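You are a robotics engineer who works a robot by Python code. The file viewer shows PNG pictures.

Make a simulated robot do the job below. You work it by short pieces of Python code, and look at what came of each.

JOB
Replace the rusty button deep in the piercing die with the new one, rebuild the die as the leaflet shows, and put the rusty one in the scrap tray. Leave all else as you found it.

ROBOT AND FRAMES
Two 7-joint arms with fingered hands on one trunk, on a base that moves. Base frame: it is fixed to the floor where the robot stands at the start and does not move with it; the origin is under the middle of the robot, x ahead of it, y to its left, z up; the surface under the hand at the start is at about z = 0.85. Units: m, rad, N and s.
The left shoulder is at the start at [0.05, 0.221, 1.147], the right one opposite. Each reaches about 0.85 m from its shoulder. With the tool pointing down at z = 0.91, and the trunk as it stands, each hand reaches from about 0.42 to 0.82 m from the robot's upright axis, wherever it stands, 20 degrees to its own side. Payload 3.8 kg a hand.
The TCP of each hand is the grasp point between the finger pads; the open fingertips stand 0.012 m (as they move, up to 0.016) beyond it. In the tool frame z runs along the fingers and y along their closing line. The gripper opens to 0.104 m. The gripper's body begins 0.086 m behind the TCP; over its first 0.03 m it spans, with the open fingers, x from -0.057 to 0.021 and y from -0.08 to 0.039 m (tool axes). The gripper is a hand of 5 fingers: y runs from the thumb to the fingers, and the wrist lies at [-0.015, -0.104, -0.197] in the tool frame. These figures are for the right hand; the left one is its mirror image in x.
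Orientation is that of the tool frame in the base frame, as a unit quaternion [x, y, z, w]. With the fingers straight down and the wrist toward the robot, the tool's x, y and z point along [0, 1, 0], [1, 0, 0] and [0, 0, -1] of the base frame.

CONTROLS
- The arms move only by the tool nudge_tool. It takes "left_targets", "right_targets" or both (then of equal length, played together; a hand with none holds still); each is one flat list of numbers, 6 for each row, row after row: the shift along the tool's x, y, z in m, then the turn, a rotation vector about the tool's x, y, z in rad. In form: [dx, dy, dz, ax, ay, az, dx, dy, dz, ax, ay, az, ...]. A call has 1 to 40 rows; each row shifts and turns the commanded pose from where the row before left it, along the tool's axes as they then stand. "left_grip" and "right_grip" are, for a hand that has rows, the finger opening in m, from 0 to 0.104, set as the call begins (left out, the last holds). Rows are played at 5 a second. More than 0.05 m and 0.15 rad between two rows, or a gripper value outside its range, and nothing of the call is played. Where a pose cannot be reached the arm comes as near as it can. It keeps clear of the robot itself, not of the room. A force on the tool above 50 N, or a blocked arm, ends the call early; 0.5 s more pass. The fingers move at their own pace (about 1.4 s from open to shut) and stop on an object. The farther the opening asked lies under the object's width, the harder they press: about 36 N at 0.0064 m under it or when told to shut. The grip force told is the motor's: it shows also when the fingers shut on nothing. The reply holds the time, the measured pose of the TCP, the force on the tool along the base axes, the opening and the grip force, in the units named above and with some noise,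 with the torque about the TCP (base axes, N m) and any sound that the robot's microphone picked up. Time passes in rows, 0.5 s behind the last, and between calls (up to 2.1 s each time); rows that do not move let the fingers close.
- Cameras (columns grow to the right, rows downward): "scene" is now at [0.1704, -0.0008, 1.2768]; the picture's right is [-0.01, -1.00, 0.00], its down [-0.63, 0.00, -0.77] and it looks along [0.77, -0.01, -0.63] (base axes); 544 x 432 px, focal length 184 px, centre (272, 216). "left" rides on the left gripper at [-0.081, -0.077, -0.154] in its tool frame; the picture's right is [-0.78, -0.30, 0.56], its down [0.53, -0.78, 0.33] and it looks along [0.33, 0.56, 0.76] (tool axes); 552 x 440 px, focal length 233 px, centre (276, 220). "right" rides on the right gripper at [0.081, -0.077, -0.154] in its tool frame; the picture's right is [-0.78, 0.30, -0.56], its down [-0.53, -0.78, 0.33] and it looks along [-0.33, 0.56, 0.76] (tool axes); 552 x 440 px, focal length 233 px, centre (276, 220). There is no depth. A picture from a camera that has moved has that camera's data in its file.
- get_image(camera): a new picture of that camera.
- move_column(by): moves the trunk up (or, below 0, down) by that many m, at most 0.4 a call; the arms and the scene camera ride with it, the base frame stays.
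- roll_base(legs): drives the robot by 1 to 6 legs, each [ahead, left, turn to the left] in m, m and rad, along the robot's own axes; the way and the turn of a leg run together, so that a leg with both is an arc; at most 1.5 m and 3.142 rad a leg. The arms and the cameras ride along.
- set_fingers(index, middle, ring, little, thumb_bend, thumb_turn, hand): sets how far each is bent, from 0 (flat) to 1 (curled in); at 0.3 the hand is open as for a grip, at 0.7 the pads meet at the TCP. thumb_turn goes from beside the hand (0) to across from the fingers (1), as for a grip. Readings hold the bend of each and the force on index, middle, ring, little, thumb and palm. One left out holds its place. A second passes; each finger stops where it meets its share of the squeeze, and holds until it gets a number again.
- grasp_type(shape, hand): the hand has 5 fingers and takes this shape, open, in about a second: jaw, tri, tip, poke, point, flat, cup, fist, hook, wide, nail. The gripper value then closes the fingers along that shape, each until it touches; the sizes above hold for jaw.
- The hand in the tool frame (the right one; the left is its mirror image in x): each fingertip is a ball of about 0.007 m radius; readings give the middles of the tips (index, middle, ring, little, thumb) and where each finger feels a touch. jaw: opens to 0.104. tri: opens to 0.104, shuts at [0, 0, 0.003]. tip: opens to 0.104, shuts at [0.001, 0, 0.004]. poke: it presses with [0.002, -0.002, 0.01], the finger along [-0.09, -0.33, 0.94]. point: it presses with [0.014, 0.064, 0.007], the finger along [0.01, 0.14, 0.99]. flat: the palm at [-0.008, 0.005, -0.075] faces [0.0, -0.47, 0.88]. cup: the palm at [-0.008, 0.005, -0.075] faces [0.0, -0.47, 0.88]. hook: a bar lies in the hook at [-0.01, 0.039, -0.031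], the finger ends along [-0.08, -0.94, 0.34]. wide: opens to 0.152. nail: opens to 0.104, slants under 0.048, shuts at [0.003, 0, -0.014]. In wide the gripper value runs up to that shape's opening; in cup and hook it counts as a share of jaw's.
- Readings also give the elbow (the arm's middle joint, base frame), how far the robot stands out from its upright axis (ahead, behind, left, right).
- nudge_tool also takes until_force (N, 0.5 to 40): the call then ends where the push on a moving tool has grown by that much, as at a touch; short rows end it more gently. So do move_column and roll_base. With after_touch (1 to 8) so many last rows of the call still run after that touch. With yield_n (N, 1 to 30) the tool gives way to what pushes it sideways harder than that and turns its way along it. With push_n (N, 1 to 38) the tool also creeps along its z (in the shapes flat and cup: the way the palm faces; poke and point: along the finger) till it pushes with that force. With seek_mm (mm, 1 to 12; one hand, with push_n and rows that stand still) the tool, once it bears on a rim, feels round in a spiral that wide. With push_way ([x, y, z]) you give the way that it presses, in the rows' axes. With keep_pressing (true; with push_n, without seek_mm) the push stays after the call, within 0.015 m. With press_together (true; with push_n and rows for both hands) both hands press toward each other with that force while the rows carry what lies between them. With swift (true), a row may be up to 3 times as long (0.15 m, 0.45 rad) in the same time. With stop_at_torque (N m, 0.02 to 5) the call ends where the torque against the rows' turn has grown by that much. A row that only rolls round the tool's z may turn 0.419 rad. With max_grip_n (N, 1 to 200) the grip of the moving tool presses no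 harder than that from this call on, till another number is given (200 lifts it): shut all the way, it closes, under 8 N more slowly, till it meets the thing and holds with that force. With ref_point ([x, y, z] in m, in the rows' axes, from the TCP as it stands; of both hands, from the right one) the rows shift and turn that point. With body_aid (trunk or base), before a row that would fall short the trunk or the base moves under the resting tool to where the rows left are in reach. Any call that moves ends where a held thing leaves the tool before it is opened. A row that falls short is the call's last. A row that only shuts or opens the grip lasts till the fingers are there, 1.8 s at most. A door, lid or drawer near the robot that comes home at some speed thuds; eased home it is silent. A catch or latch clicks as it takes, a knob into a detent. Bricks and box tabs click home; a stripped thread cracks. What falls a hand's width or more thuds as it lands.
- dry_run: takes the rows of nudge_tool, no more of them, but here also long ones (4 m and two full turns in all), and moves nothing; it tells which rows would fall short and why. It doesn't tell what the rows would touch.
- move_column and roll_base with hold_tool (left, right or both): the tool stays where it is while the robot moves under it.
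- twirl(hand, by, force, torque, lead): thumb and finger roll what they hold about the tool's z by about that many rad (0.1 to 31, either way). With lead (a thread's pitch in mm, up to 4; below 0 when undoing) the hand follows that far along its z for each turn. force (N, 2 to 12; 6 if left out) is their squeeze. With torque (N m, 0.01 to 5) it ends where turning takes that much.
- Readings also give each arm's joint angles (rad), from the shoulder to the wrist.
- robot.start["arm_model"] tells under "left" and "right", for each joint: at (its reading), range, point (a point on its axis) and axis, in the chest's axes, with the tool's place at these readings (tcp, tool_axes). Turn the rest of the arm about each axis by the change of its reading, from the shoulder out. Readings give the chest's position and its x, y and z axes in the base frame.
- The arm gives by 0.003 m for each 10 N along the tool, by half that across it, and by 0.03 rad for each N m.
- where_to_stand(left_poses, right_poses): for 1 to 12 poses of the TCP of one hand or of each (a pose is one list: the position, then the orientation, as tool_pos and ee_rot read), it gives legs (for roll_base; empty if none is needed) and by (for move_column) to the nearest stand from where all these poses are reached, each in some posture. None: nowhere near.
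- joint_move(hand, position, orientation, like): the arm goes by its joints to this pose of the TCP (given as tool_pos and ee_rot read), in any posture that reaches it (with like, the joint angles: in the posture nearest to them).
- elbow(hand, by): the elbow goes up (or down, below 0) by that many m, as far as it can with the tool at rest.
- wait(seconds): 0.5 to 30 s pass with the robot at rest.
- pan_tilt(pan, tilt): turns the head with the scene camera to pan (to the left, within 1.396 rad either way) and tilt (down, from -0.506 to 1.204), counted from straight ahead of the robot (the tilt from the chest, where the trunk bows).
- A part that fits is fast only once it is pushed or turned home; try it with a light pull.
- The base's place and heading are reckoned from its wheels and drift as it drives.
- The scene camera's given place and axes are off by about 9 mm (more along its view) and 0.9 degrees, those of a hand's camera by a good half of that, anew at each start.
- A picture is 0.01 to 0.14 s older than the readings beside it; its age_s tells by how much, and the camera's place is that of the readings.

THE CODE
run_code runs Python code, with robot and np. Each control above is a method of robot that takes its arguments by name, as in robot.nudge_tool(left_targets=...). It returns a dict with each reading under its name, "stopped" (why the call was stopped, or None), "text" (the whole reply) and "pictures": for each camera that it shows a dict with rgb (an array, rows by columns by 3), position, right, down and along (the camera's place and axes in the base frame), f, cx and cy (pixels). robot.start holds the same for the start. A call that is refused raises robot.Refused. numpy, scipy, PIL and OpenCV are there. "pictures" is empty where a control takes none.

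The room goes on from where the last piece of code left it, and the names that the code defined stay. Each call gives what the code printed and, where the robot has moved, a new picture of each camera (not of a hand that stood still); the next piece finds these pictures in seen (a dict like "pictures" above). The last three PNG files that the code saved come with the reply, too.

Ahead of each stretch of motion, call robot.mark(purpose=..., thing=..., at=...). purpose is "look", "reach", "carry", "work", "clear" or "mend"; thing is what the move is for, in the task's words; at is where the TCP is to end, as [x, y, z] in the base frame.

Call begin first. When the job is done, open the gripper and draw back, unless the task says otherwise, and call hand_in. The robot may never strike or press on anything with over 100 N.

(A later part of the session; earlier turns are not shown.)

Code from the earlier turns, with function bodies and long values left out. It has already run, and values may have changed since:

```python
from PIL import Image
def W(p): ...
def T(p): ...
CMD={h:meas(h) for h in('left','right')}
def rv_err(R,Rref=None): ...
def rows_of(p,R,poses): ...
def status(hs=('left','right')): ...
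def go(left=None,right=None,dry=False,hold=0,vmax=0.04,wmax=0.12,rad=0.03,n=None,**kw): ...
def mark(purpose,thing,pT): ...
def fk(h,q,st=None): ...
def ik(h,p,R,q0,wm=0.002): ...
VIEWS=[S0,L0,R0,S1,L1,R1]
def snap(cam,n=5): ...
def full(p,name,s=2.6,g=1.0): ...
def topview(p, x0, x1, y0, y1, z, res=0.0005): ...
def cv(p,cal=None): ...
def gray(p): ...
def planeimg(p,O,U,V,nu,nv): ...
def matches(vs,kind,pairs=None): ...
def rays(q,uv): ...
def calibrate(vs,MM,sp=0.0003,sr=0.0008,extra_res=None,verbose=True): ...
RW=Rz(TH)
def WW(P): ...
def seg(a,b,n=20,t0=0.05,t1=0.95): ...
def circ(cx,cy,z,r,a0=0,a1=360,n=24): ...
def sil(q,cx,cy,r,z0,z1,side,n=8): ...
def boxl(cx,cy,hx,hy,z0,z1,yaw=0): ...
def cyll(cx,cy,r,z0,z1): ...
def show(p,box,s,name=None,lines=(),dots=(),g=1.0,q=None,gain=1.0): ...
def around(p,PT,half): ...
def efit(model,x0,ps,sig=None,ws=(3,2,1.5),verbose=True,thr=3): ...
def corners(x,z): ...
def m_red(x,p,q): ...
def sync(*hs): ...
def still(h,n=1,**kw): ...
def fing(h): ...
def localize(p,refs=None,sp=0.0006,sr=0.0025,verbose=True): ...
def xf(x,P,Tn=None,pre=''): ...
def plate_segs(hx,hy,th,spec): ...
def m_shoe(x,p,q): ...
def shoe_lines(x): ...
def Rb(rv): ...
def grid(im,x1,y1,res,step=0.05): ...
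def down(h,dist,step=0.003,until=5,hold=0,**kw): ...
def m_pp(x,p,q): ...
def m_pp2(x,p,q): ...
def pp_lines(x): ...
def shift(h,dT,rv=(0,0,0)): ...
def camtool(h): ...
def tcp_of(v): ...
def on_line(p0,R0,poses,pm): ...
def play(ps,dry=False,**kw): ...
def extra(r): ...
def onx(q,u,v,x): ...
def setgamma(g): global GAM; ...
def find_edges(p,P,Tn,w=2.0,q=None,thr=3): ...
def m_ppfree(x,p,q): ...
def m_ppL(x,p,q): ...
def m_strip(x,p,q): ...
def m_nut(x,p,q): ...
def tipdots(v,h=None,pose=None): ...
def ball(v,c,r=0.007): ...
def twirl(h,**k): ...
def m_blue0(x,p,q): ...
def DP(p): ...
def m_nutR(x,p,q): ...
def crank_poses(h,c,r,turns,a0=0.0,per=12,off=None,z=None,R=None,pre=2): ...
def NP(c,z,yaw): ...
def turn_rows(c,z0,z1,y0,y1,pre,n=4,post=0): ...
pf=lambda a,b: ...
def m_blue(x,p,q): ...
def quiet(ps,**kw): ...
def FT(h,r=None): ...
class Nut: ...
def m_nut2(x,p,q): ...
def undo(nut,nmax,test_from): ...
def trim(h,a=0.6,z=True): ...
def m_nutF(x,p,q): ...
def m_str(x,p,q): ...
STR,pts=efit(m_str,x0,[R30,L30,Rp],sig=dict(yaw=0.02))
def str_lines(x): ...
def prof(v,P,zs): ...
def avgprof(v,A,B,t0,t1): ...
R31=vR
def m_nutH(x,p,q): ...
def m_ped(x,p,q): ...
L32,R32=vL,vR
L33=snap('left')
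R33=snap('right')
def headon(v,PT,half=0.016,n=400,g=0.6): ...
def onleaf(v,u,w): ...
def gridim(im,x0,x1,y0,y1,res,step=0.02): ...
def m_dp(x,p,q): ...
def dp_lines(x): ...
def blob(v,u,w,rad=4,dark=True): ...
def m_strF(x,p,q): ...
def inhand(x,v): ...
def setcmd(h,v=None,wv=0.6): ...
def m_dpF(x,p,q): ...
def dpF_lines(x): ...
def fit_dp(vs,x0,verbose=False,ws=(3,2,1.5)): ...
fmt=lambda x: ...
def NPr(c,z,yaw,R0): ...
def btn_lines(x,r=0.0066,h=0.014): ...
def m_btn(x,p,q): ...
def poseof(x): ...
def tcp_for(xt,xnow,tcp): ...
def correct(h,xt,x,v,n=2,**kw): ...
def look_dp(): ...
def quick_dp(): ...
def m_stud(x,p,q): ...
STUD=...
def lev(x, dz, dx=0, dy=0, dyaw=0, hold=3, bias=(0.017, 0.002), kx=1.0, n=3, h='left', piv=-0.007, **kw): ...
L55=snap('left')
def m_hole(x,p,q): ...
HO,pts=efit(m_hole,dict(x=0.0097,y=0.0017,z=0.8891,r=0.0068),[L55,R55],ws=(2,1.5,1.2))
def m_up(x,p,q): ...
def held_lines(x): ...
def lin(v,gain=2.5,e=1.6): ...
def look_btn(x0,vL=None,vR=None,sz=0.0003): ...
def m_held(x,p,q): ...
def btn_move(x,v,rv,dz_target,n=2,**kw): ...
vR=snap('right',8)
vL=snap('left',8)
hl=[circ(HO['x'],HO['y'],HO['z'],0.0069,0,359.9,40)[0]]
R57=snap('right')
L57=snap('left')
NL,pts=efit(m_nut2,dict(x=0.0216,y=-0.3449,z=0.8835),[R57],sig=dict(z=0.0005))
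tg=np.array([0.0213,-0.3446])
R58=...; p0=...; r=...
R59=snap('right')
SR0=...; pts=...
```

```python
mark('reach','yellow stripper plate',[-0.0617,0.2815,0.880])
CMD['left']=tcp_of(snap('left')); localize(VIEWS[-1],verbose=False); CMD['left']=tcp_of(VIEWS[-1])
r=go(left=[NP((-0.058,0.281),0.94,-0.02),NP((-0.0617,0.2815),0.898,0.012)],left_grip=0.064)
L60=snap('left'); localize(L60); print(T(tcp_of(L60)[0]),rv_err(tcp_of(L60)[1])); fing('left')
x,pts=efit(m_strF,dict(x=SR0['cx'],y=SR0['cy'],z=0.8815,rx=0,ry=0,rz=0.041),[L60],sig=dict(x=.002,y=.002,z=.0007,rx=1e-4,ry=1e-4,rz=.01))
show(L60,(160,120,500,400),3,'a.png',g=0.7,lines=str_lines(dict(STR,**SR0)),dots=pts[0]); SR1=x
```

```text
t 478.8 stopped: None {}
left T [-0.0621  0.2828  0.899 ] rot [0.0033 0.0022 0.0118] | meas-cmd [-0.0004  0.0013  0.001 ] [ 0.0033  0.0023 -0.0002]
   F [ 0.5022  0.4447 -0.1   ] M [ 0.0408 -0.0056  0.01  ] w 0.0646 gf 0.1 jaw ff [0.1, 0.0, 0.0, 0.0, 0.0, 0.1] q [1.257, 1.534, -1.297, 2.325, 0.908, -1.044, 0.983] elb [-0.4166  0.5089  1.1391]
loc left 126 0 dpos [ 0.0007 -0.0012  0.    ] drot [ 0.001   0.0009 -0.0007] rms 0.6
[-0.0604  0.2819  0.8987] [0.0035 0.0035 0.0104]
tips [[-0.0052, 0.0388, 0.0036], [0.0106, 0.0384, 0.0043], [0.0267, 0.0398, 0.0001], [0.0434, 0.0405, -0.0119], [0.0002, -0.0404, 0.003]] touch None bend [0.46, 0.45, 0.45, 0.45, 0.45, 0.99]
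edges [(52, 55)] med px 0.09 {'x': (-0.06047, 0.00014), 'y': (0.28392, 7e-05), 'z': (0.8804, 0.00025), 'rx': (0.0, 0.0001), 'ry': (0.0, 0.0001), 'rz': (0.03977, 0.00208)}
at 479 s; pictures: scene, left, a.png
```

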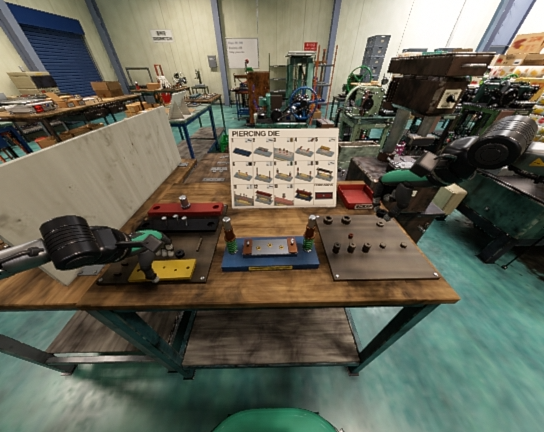

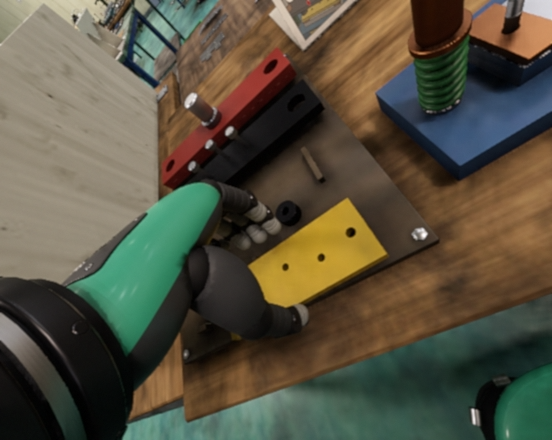

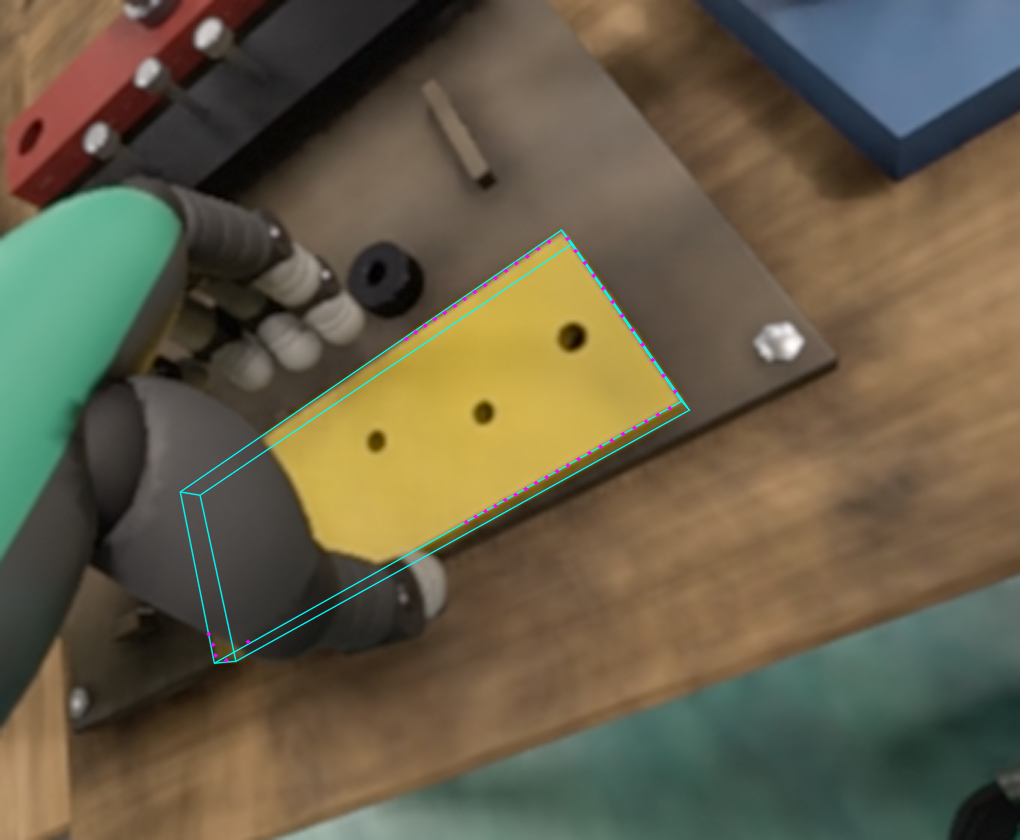

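```python
CMD['left']=tcp_of(L60)
r=play({'left':[NP((-0.0610,0.2812),z,0.012) for z in (0.893,0.887,0.882,0.8795)]},until_force=3)
if not r['stopped']:
    r=still('left',6,left_grip=0.0); fing('left')
L61=snap('left'); localize(L61); print(T(tcp_of(L61)[0]),rv_err(tcp_of(L61)[1]))
def fit_str(vs,x0):
    return efit(m_strF,x0,vs,sig=dict(x=.002,y=.002,z=.002,rx=.05,ry=.03,rz=.03),verbose=False,ws=(4,3,2,1.5))
x,pts=fit_str([L61],dict(SR1)); print(fmt(x),inhand(x,L61))
show(L61,(160,120,500,400),3,'a.png',g=0.7,dots=pts[0])
```

```text
t 480.1 stopped: None {}
left T [-0.0617  0.2826  0.88  ] rot [-0.0033 -0.0022  0.0091] | meas-cmd [-0.0007  0.0014  0.0005] [-0.0033 -0.0023 -0.0029]
   F [-0.1866 -0.4639  0.    ] M [0.0317 0.0519 0.01  ] w 0.0646 gf 0.1 jaw ff [0.0, 0.0, 0.1, 0.1, 0.0, 0.1] q [1.216, 1.532, -1.325, 2.318, 0.84, -0.991, 1.021] elb [-0.4153  0.5085  1.1377]
t 482.3 stopped: None {'left_mean force': [0.66, 0.38, 0.03], 'right_mean force': [0.15, 0.13, -0.59]}
left T [-0.0612  0.2824  0.8806] rot [-0.0033 -0.0022  0.0091] | meas-cmd [-0.0002  0.0012  0.0011] [-0.0033 -0.0023 -0.0029]
   F [ 1.1537  1.2605 -0.1   ] M [0.0187 0.0464 0.04  ] w 0.0418 gf 35.6 jaw ff [19.3, 11.2, 4.9, 0.0, 34.6, 0.0] q [1.216, 1.532, -1.325, 2.316, 0.841, -0.993, 1.019] elb [-0.4153  0.5085  1.1377]
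tips [[-0.0069, 0.033, 0.0038], [0.0108, 0.0329, 0.0041], [0.0263, 0.0312, -0.0006], [0.0429, 0.0278, -0.0119], [-0.0008, -0.0302, 0.0027]] touch [[-0.0071, 0.0287, 0.0045], [0.0103, 0.0286, 0.0034], [0.0273, 0.0267, -0.0002], None, [-0.0005, -0.0268, 0.0023]] bend [0.5, 0.5, 0.51, 0.56, 0.55, 1.0]
loc left 105 0 dpos [ 0.0007 -0.0021  0.0004] drot [-0.0007 -0.0006 -0.0004] rms 0.66
[-0.0614  0.2818  0.8798] [-0.0049 -0.0038  0.0099]
{'x': -0.0601, 'y': 0.2839, 'z': 0.8805, 'rx': 0.0024, 'ry': 0.0075, 'rz': 0.0621} (array([0.0013, 0.002 , 0.0008]), array([0.0075, 0.0111, 0.0522]))
at 482 s; pictures: scene, left, a.png
```

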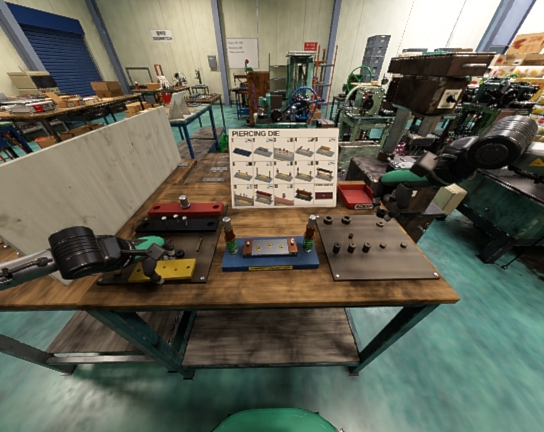

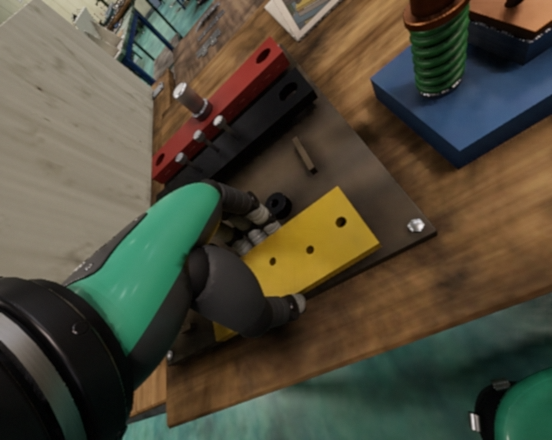

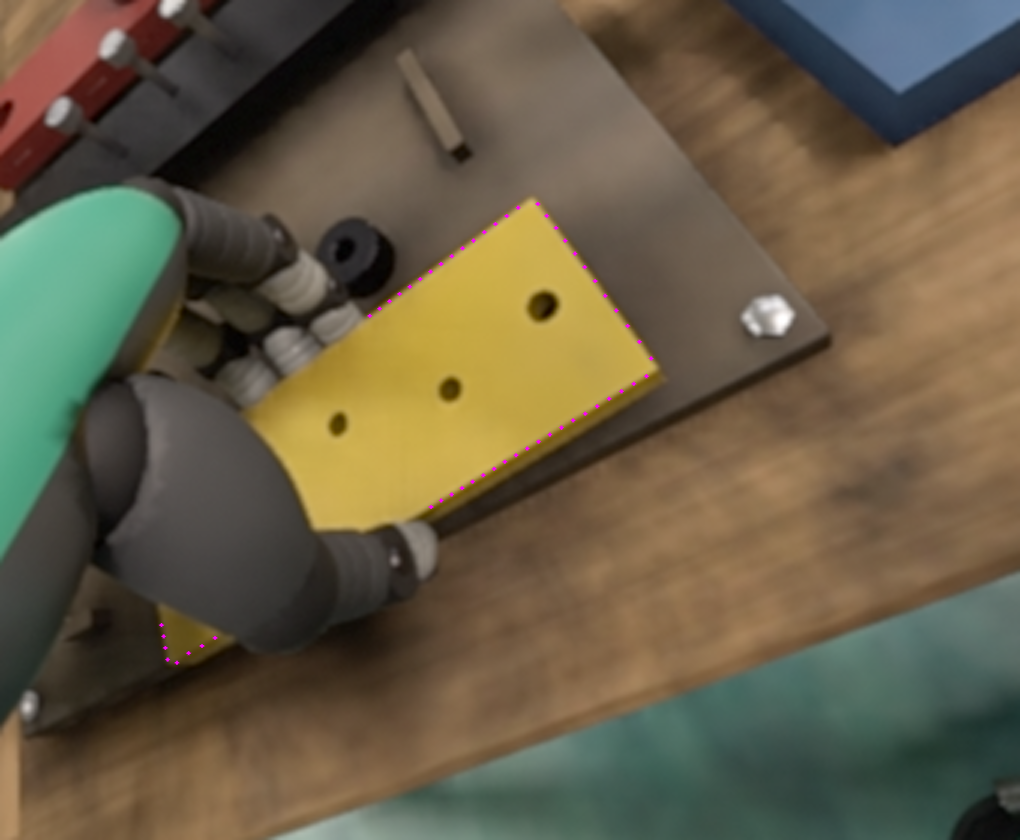

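```python
SH=dict(r0=0.0038,r1=0.0028,a=0.0637,hx0=-0.0047,hy0=0.0328,hx1=0.005)
def str_holes(s): return [((0,-s['a']),s['r0']),((s['hx0'],-s['hy0']),s['r1']),((s['hx1'],0),s['r1']),((s['hx0'],s['hy0']),s['r1']),((0,s['a']),s['r0'])]
def m_sall(x,p,q):
    L=plate_segs(x['hx'],x['hy'],0.0095,[('FL','FR',20,.05,.95),('FR','BR',10,.05,.95),('BR','BL',20,.05,.95),('FL','BL',10,.05,.95)])+[circ(*c,0,r,0,360,12) for c,r in str_holes(x)]
    return [xf(dict(x,rx=0,ry=0),*l) for l in L]
xs,pts=efit(m_sall,dict(x=SR0['cx'],y=SR0['cy'],z=0.881,rz=0.041,hx=0.028,hy=0.0766,**SH),[lin(L57),lin(L55)],sig=dict(z=1e-5),ws=(2,1.5))
SH={k:xs[k] for k in list(SH)+['hx','hy']}
def m_strH(x,p,q):
    H=str_holes(SH)
    if p['cam']=='left':
        L=plate_segs(SH['hx'],SH['hy'],0.0095,[('FL','FR',20,.6,.98),('FR','BR',12,.05,.95),('BR','BL',15,.03,.36),('FL','BL',4,.03,.2),('FL','FR',4,.02,.12)])+[circ(*c,0,r,0,360,10) for c,r in H[:3]]
    else:
        L=plate_segs(SH['hx'],SH['hy'],0.0095,[('FL','FR',20,.62,.98),('FR','BR',10,.05,.7),('BR','BL',20,.15,.8)])+[circ(*c,0,r,0,360,10) for c,r in H[:4]]
    return [xf(x,*l) for l in L]
def fit_str(vs,x0): return efit(m_strH,x0,[lin(v) for v in vs],sig=dict(x=.002,y=.002,z=.002,rx=.05,ry=.03,rz=.03),verbose=False,ws=(4,3,2,1.5))
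for vs in ([L32,R32],[L33,R33]):
    x0,_=fit_str(vs,dict(x=0.0048,y=0.0015,z=0.905,rx=0,ry=0,rz=0.02)); print('seated',fmt(x0))
x,_=fit_str([L61],x); print(fmt(x),inhand(x,L61))
ST_T=dict(x=0.0048,y=0.00165,z=0.905,rx=0.0,ry=0.0,rz=0.0193)
mark('carry','yellow stripper plate',[0.004,0.0,0.904])
CMD['left']=tcp_of(L61); p0=T(CMD['left'][0]); R0=CMD['left'][1]
g=tcp_for(dict(ST_T,z=0.936),dict(x,rx=x['rx']+0.01,rz=x['rz']-0.01),CMD['left']); gT=T(g[0]); print(gT,rv_err(g[1]))
wp=[(W([p0[0],p0[1],0.91]),R0),NPr((-0.045,0.265),0.985,0.01,g[1]),NPr((-0.02,0.20),1.034,0,g[1]),NPr((0.003,0.04),1.034,0,g[1]),NPr(gT[:2],1.0,0,g[1]),g]
r=go(left=wp,rad=0.02,vmax=0.025,wmax=0.05)
def strH_lines(x): return [xf(x,l) for l in boxl(0,0,SH['hx'],SH['hy'],-0.0095,0)+[circ(*c,0,r,0,359.9,30)[0] for c,r in str_holes(SH)]]
def look_str():
    vL=snap('left'); vR=snap('right'); localize(vL,verbose=False); localize(vR,verbose=False); pT=T(tcp_of(vL)[0]); e=rv_err(tcp_of(vL)[1])
    x,pts=fit_str([vL,vR],dict(x=pT[0]+0.001,y=pT[1]+0.002,z=pT[2]-0.0003,rx=e[0]+0.02,ry=e[1],rz=e[2]+0.045)); print('tcp',pT,e); print(fmt(x),inhand(x,vL))
    for s,k in((-1,'r'),(1,'l')):
        a=xf(x,np.array([[0,s*SH['a'],-0.0095]]))[0]
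        print(' hole',k,'off mm',((a[:2]-[STUD[k+'x'],STUD[k+'y']])*1000).round(2),'bottom z',a[2].round(4))
    show(vL,(200,160,420,360),5,'a.png',g=0.7,lines=strH_lines(x)); show(vR,(0,0,160,200),5,'b.png',g=0.7,lines=strH_lines(x))
    return x,vL,vR
x,vL,vR=look_str()
```

```text
edges [(120, 120), (120, 120)] med px 0.05 {'x': (-0.06076, 3e-05), 'y': (0.28409, 3e-05), 'z': (0.881, 1e-05), 'rz': (0.04128, 0.00057), 'hx': (0.02797, 3e-05), 'hy': (0.07665, 6e-05), 'r0': (0.00392, 5e-05), 'r1': (0.00312, 4e-05), 'a': (0.06354, 7e-05), 'hx0': (-0.00496, 7e-05), 'hy0': (0.03305, 7e-05), 'hx1': (0.00501, 0.0001)}
seated {'x': 0.0048, 'y': 0.0015, 'z': 0.9055, 'rx': 0.0014, 'ry': 0.0049, 'rz': 0.0206}
seated {'x': 0.0048, 'y': 0.0015, 'z': 0.9054, 'rx': -0.0009, 'ry': 0.0092, 'rz': 0.0197}
{'x': -0.0602, 'y': 0.284, 'z': 0.8805, 'rx': -0.0027, 'ry': 0.0079, 'rz': 0.0608} (array([0.0012, 0.0022, 0.0008]), array([0.0024, 0.0115, 0.0509]))
[ 0.0036 -0.0005  0.9352] [-0.0123 -0.0116 -0.0216]
t 487.5 stopped: None {}
left T [0.0037 0.     0.9366] rot [-0.0071 -0.0145 -0.0154] | meas-cmd [0.0001 0.0005 0.0014] [ 0.0051 -0.0029  0.0063]
   F [ 1.5782 -0.0958 -6.6   ] M [-0.0223 -0.0018 -0.08  ] w 0.0406 gf 36.1 jaw ff [20.8, 11.4, 4.3, 0.1, 34.2, 0.0] q [1.504, 0.511, -1.403, 1.937, 0.778, -1.553, 1.358] elb [-0.1856  0.3344  1.0983]
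tcp [0.0036 0.0007 0.9359] [-0.0072 -0.0122 -0.0133]
{'x': 0.0051, 'y': 0.0032, 'z': 0.9315, 'rx': -0.1393, 'ry': 0.0135, 'rz': 0.0333} (array([ 0.0014,  0.0026, -0.0044]), array([-0.1319,  0.0247,  0.0476]))
 hole r off mm [1.14 0.97] bottom z 0.9309
 hole l off mm [-0.74 -0.52] bottom z 0.9133
at 488 s; pictures: scene, left, a.png, b.png
```

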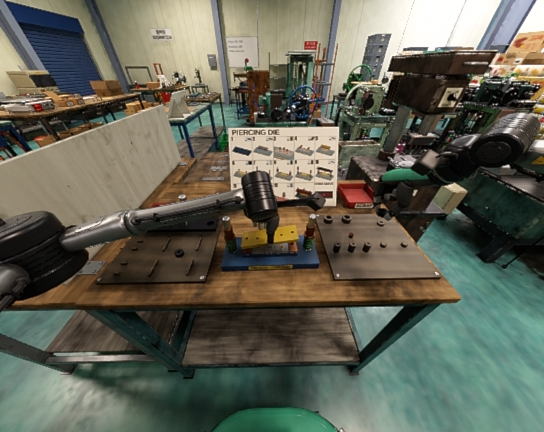

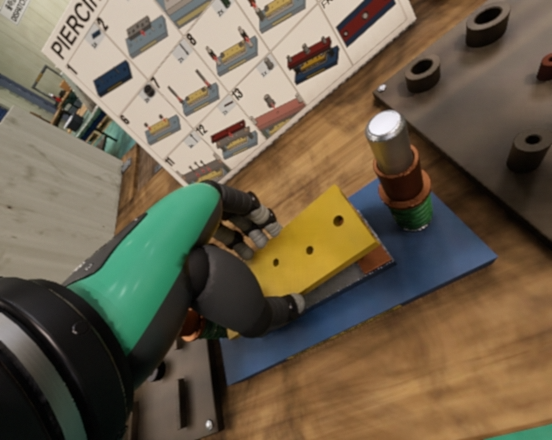

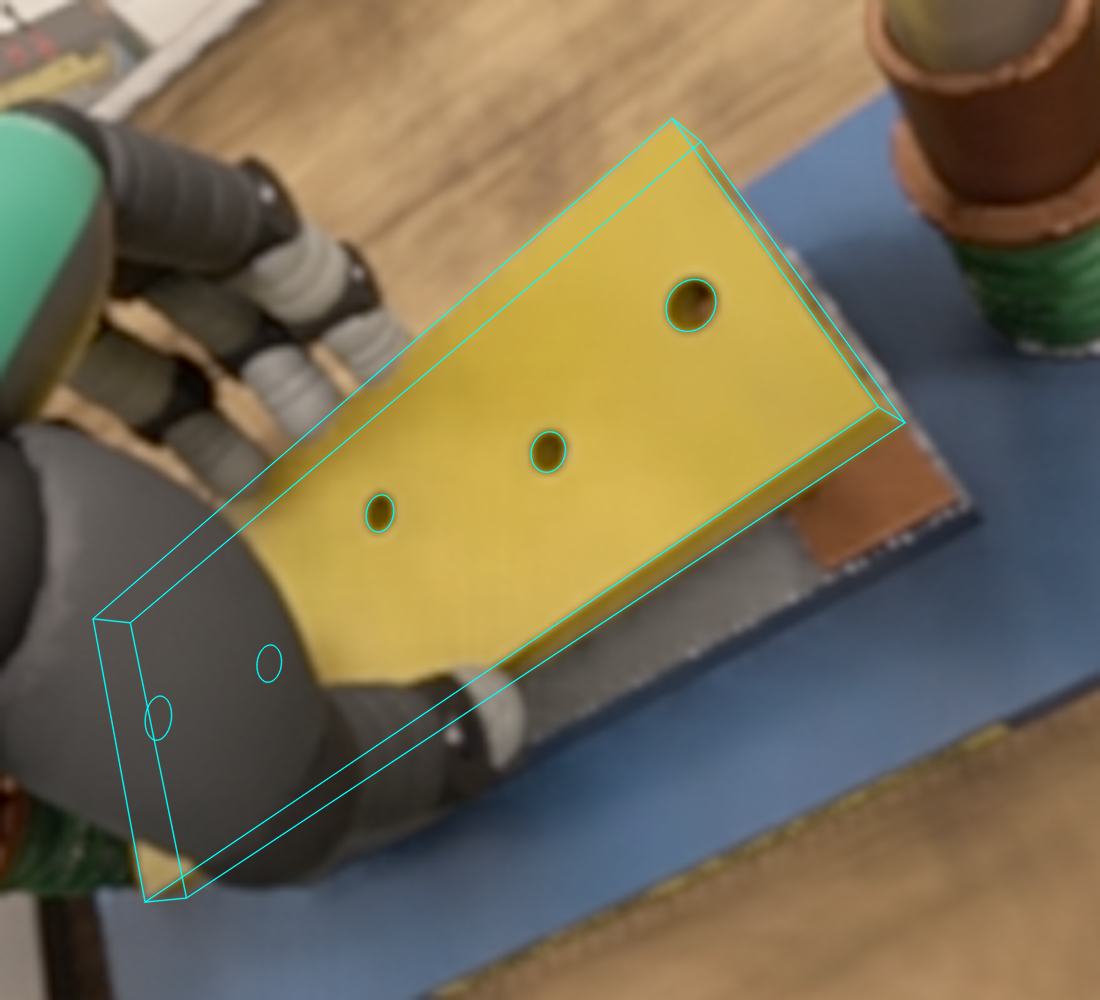

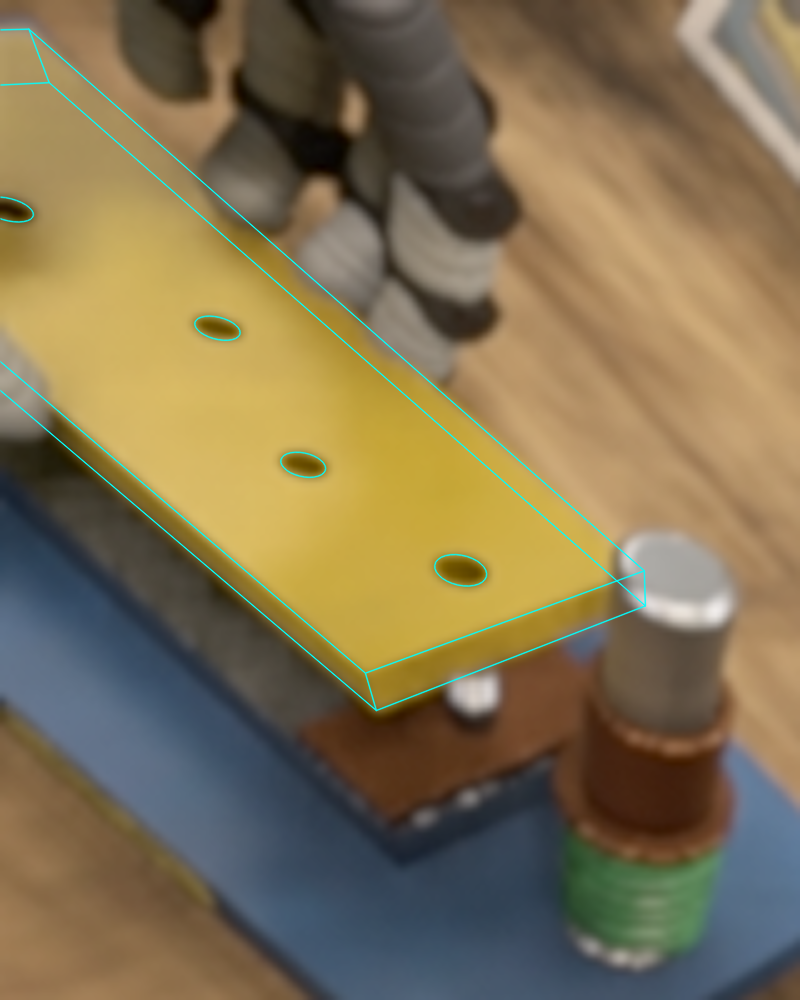

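```python
fing('left')
def about_left(rx,zl,rz=0.0193):
    xt=dict(x=0,y=0,z=0,rx=rx,ry=0.004,rz=rz); a=xf(xt,np.array([[0,SH['a'],-0.008]]))[0]
    xt.update(x=STUD['lx']-a[0],y=STUD['ly']-0.0001-a[1],z=zl+0.0015-a[2]); return xt
mark('mend','yellow stripper plate',[0.004,0.0,0.93])
CMD['left']=tcp_of(vL)
ps=[tcp_for(about_left(rx,0.9130),x,CMD['left']) for rx in (-0.125,-0.10,-0.075,-0.055,-0.045)]
print([T(p).round(4) for p,R in ps])
r=play({'left':ps},until_force=5)
fing('left')
x,vL,vR=None,None,None
def look_str(x0=None):
    vL=snap('left'); vR=snap('right'); localize(vL,verbose=False); localize(vR,verbose=False); pT=T(tcp_of(vL)[0]); e=rv_err(tcp_of(vL)[1])
    x,pts=fit_str([vL,vR],x0); x,pts=fit_str([vL,vR],x); print('tcp',pT,e); print(fmt(x),inhand(x,vL))
    for s,k in((-1,'r'),(1,'l')):
        a=xf(x,np.array([[0,s*SH['a'],-0.0095]]))[0]
        print(' hole',k,'off mm',((a[:2]-[STUD[k+'x'],STUD[k+'y']])*1000).round(2),'bottom z',a[2].round(4))
    show(vL,(200,160,420,360),5,'a.png',g=0.7,lines=strH_lines(x)); show(vR,(0,0,160,200),5,'b.png',g=0.7,lines=strH_lines(x))
    return x,vL,vR
x,vL,vR=look_str(about_left(-0.045,0.913))
```

```text
tips [[-0.0069, 0.033, 0.0038], [0.0109, 0.0327, 0.005], [0.0281, 0.0284, -0.0001], [0.0429, 0.0278, -0.0119], [-0.0008, -0.0302, 0.0027]] touch [[-0.0062, 0.0293, 0.0037], [0.0104, 0.0283, 0.0041], [0.0297, 0.0282, 0.0068], None, [-0.0001, -0.027, 0.0034]] bend [0.5, 0.5, 0.54, 0.56, 0.55, 1.0]
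[array([0.0033, 0.0006, 0.9347]), array([0.0033, 0.0001, 0.9331]), array([ 0.0033, -0.0003,  0.9315]), array([ 0.0033, -0.0007,  0.9302]), array([ 0.0033, -0.0008,  0.9295])]
t 489.0 stopped: None {}
left T [ 0.0026 -0.0005  0.9294] rot [ 0.08   -0.0184 -0.0325] | meas-cmd [-0.0007  0.0003 -0.0001] [-0.007   0.0024 -0.0045]
   F [ 0.1181  3.5094 -5.7   ] M [0.0037 0.0093 0.03  ] w 0.0407 gf 36.3 jaw ff [20.1, 11.0, 5.2, 0.0, 34.3, 0.0] q [1.534, 0.459, -1.456, 1.901, 0.768, -1.593, 1.332] elb [-0.1776  0.3212  1.1014]
tips [[-0.0069, 0.033, 0.0038], [0.0111, 0.0331, 0.0035], [0.0281, 0.0284, -0.0001], [0.0429, 0.0278, -0.0119], [-0.0008, -0.0302, 0.0027]] touch [[-0.007, 0.0292, 0.0043], [0.0102, 0.0278, 0.0039], [0.0275, 0.0263, 0.0063], None, [-0.001, -0.0278, 0.0032]] bend [0.5, 0.5, 0.55, 0.56, 0.55, 1.0]
tcp [ 0.0036 -0.001   0.929 ] [ 0.0803 -0.0172 -0.0319]
{'x': 0.0051, 'y': 0.0016, 'z': 0.9248, 'rx': -0.0391, 'ry': 0.006, 'rz': 0.032} (array([ 0.0013,  0.0024, -0.0044]), array([-0.1192,  0.0238,  0.0639]))
 hole r off mm [ 1.09 -0.21] bottom z 0.9178
 hole l off mm [-0.52 -0.56] bottom z 0.9128
at 489 s; pictures: scene, left, a.png, b.png
```

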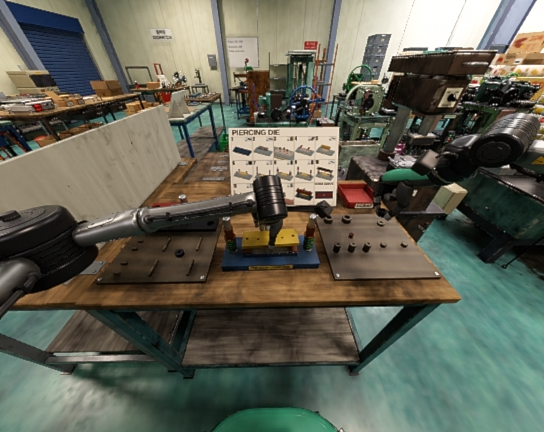

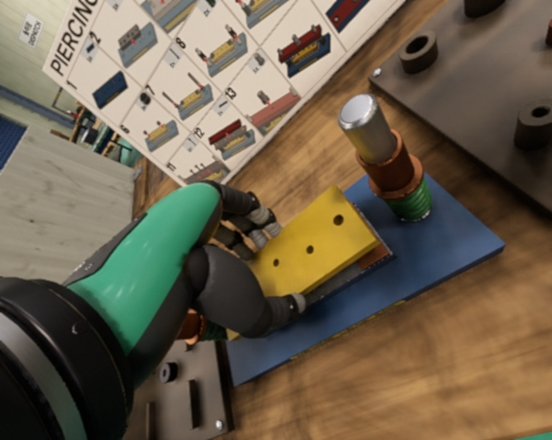

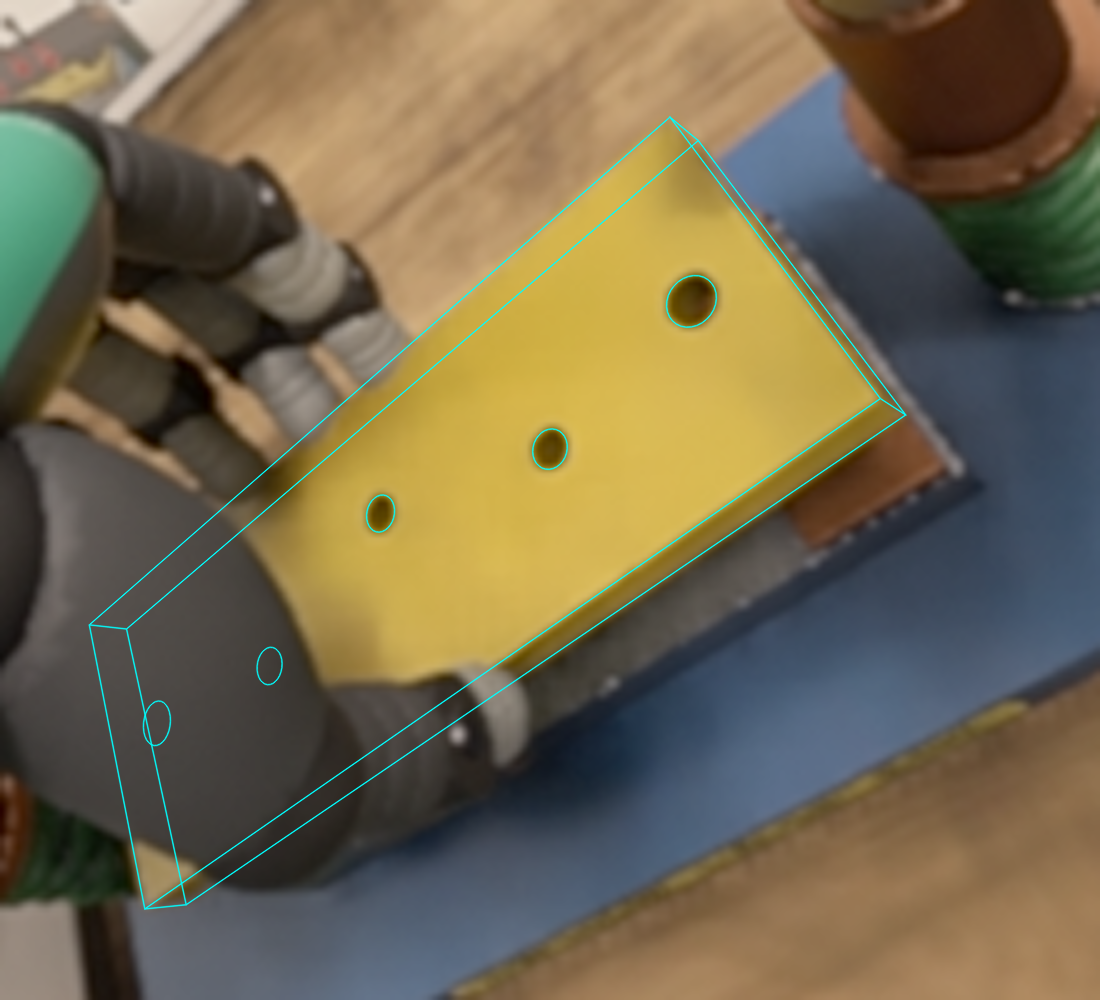

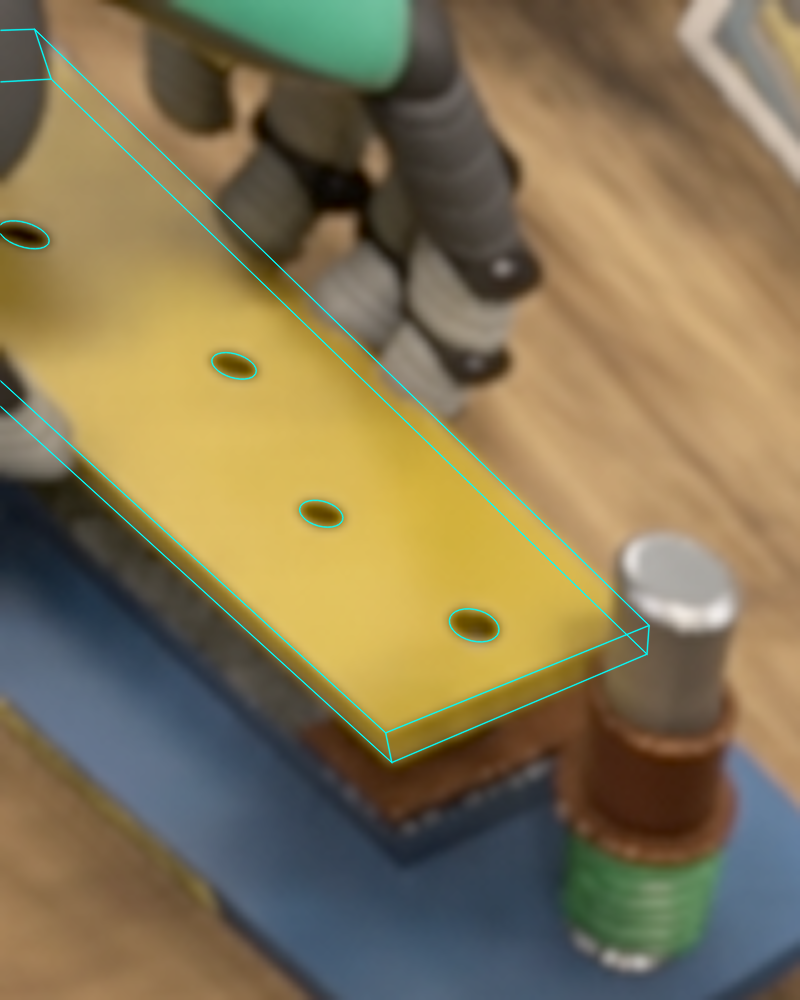

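```python
p,R=CMD['left']; piv=W(xf(x,np.array([[0,SH['a'],-0.008]]))[0])
def rotabout(p,R,piv,rv,d): D=Rb(rv); return (piv+D@(p-piv)+RW@np.array(d,float),D@R)
d=[0.0002,0.0008,0]
ps=[rotabout(p,R,piv,[0,0,-0.011],d)]*2+[rotabout(p,R,piv,[a,0,-0.011],d) for a in (0.012,0.024,0.036)]
r=play({'left':ps+[ps[-1]]*2},until_force=6)
fing('left')
x,vL,vR=look_str(about_left(-0.005,0.913))
```

```text
t 490.6 stopped: None {'left_mean force': [0.16, 0.19, -6.35], 'right_mean force': [0.06, 0.12, -0.56]}
left T [ 0.0027 -0.0023  0.9288] rot [ 0.1184 -0.0215 -0.0465] | meas-cmd [ 0.     -0.0018  0.0017] [-0.0046 -0.0005 -0.0072]
   F [ 0.1099 -0.7987 -6.    ] M [-0.0093  0.0037 -0.07  ] w 0.0406 gf 36.5 jaw ff [19.5, 11.4, 4.9, 0.0, 33.6, 0.0] q [1.541, 0.442, -1.47, 1.892, 0.761, -1.611, 1.312] elb [-0.1799  0.3171  1.1027]
tips [[-0.0047, 0.0336, 0.0043], [0.0119, 0.0319, 0.0043], [0.0281, 0.0284, -0.0001], [0.0429, 0.0278, -0.0119], [-0.0008, -0.0302, 0.0027]] touch [[-0.0061, 0.0299, 0.0041], [0.011, 0.0275, 0.0044], [0.0276, 0.0269, 0.0064], None, [-0.0011, -0.0266, 0.0019]] bend [0.5, 0.5, 0.55, 0.56, 0.55, 1.0]
tcp [ 0.0031 -0.0019  0.9273] [ 0.1172 -0.0202 -0.0464]
{'x': 0.0047, 'y': 0.0014, 'z': 0.9233, 'rx': -0.0149, 'ry': -0.0001, 'rz': 0.0269} (array([ 0.0014,  0.0029, -0.0044]), array([-0.1319,  0.0214,  0.0734]))
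 hole r off mm [ 0.45 -0.25] bottom z 0.9147
 hole l off mm [-0.51 -0.49] bottom z 0.9128
at 491 s; pictures: scene, a.png, b.png
```

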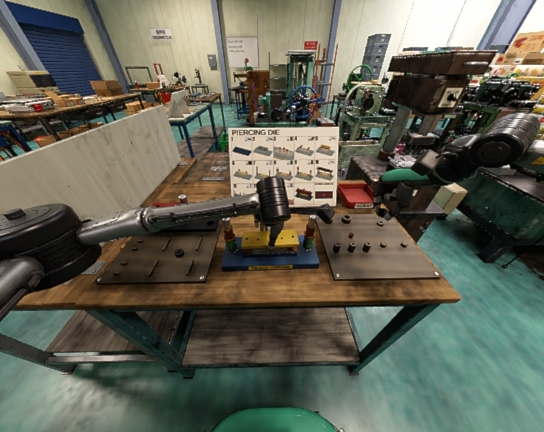

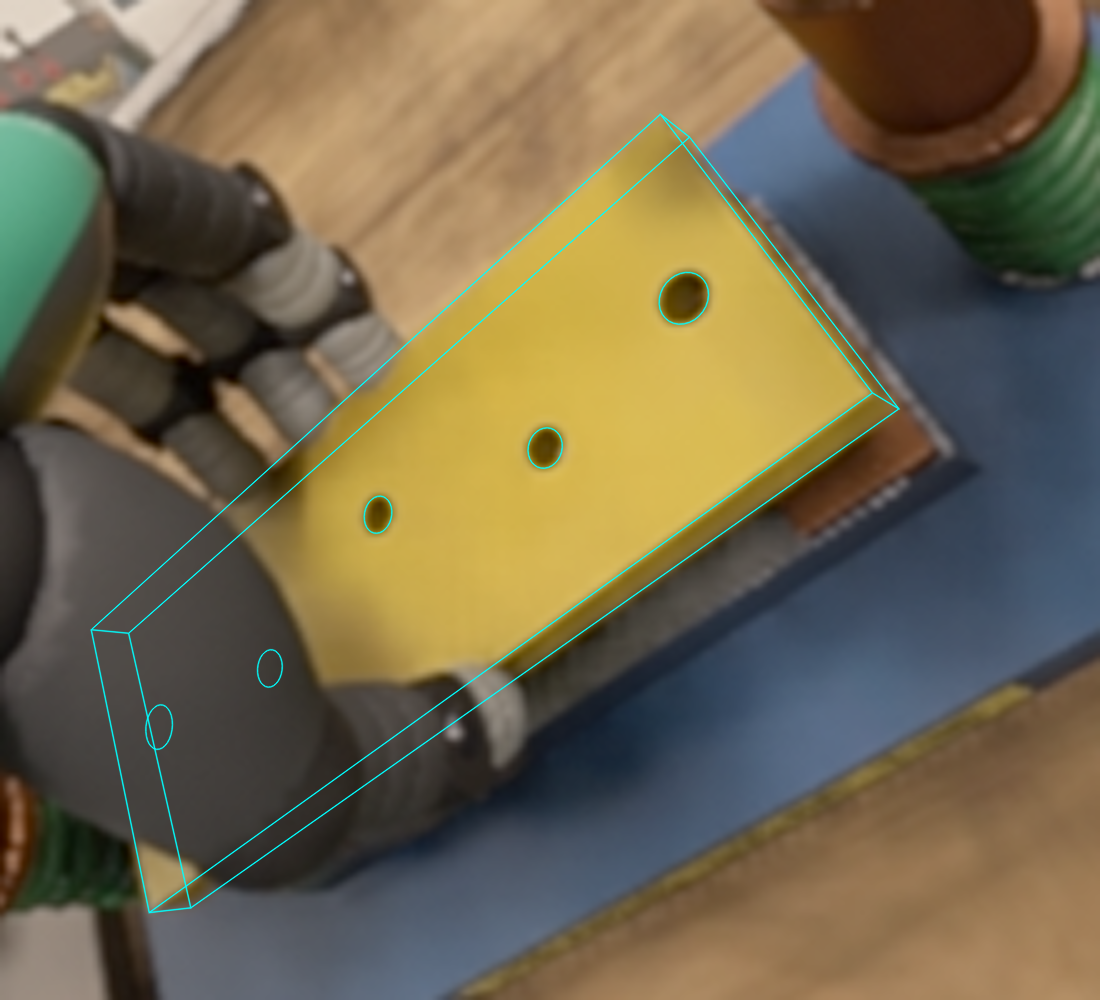

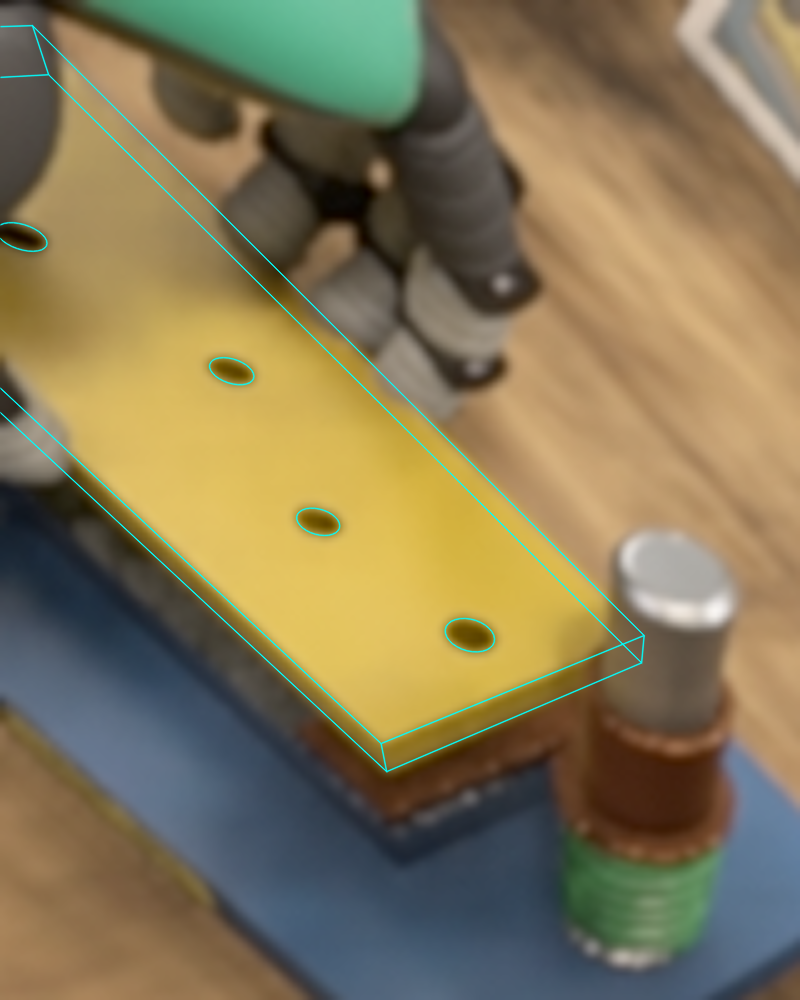

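```python
mark('carry','yellow stripper plate',[0.003,-0.002,0.909])
p,R=CMD['left']; piv=W([x['x'],x['y'],x['z']-0.005])
ps=[rotabout(p,R,piv,[a,0,-0.012],[0,0.0002,-z]) for a,z in ((0.003,0.0002),(0.008,0.0015),(0.012,0.003),(0.012,0.005),(0.012,0.007),(0.012,0.009))]
r=play({'left':ps+[ps[-1]]*2},until_force=4)
x,vL,vR=look_str(dict(ST_T,z=x['z']-0.008))
```

```text
t 492.4 stopped: None {'left_mean force': [0.37, -0.23, -6.3], 'right_mean force': [0.12, 0.37, -0.47]}
left T [ 0.0031 -0.0029  0.9159] rot [ 0.135  -0.0175 -0.0548] | meas-cmd [ 0.0004 -0.0025 -0.0022] [ 0.0003  0.0037 -0.0031]
   F [ 0.241  -0.2047 -6.4   ] M [ 0.0055 -0.013   0.01  ] w 0.0406 gf 36.0 jaw ff [19.5, 11.6, 5.4, 0.0, 34.3, 0.1] q [1.529, 0.435, -1.487, 1.881, 0.742, -1.604, 1.306] elb [-0.1803  0.3157  1.0989]
tcp [ 0.0031 -0.0014  0.9165] [ 0.134  -0.0176 -0.055 ]
{'x': 0.0047, 'y': 0.0021, 'z': 0.9122, 'rx': -0.0248, 'ry': 0.0066, 'rz': 0.0162} (array([ 0.0014,  0.0031, -0.0048]), array([-0.1589,  0.0247,  0.071 ]))
 hole r off mm [-0.33  0.37] bottom z 0.9042
 hole l off mm [0.05 0.13] bottom z 0.9011
at 492 s; pictures: scene, left, a.png, b.png
```

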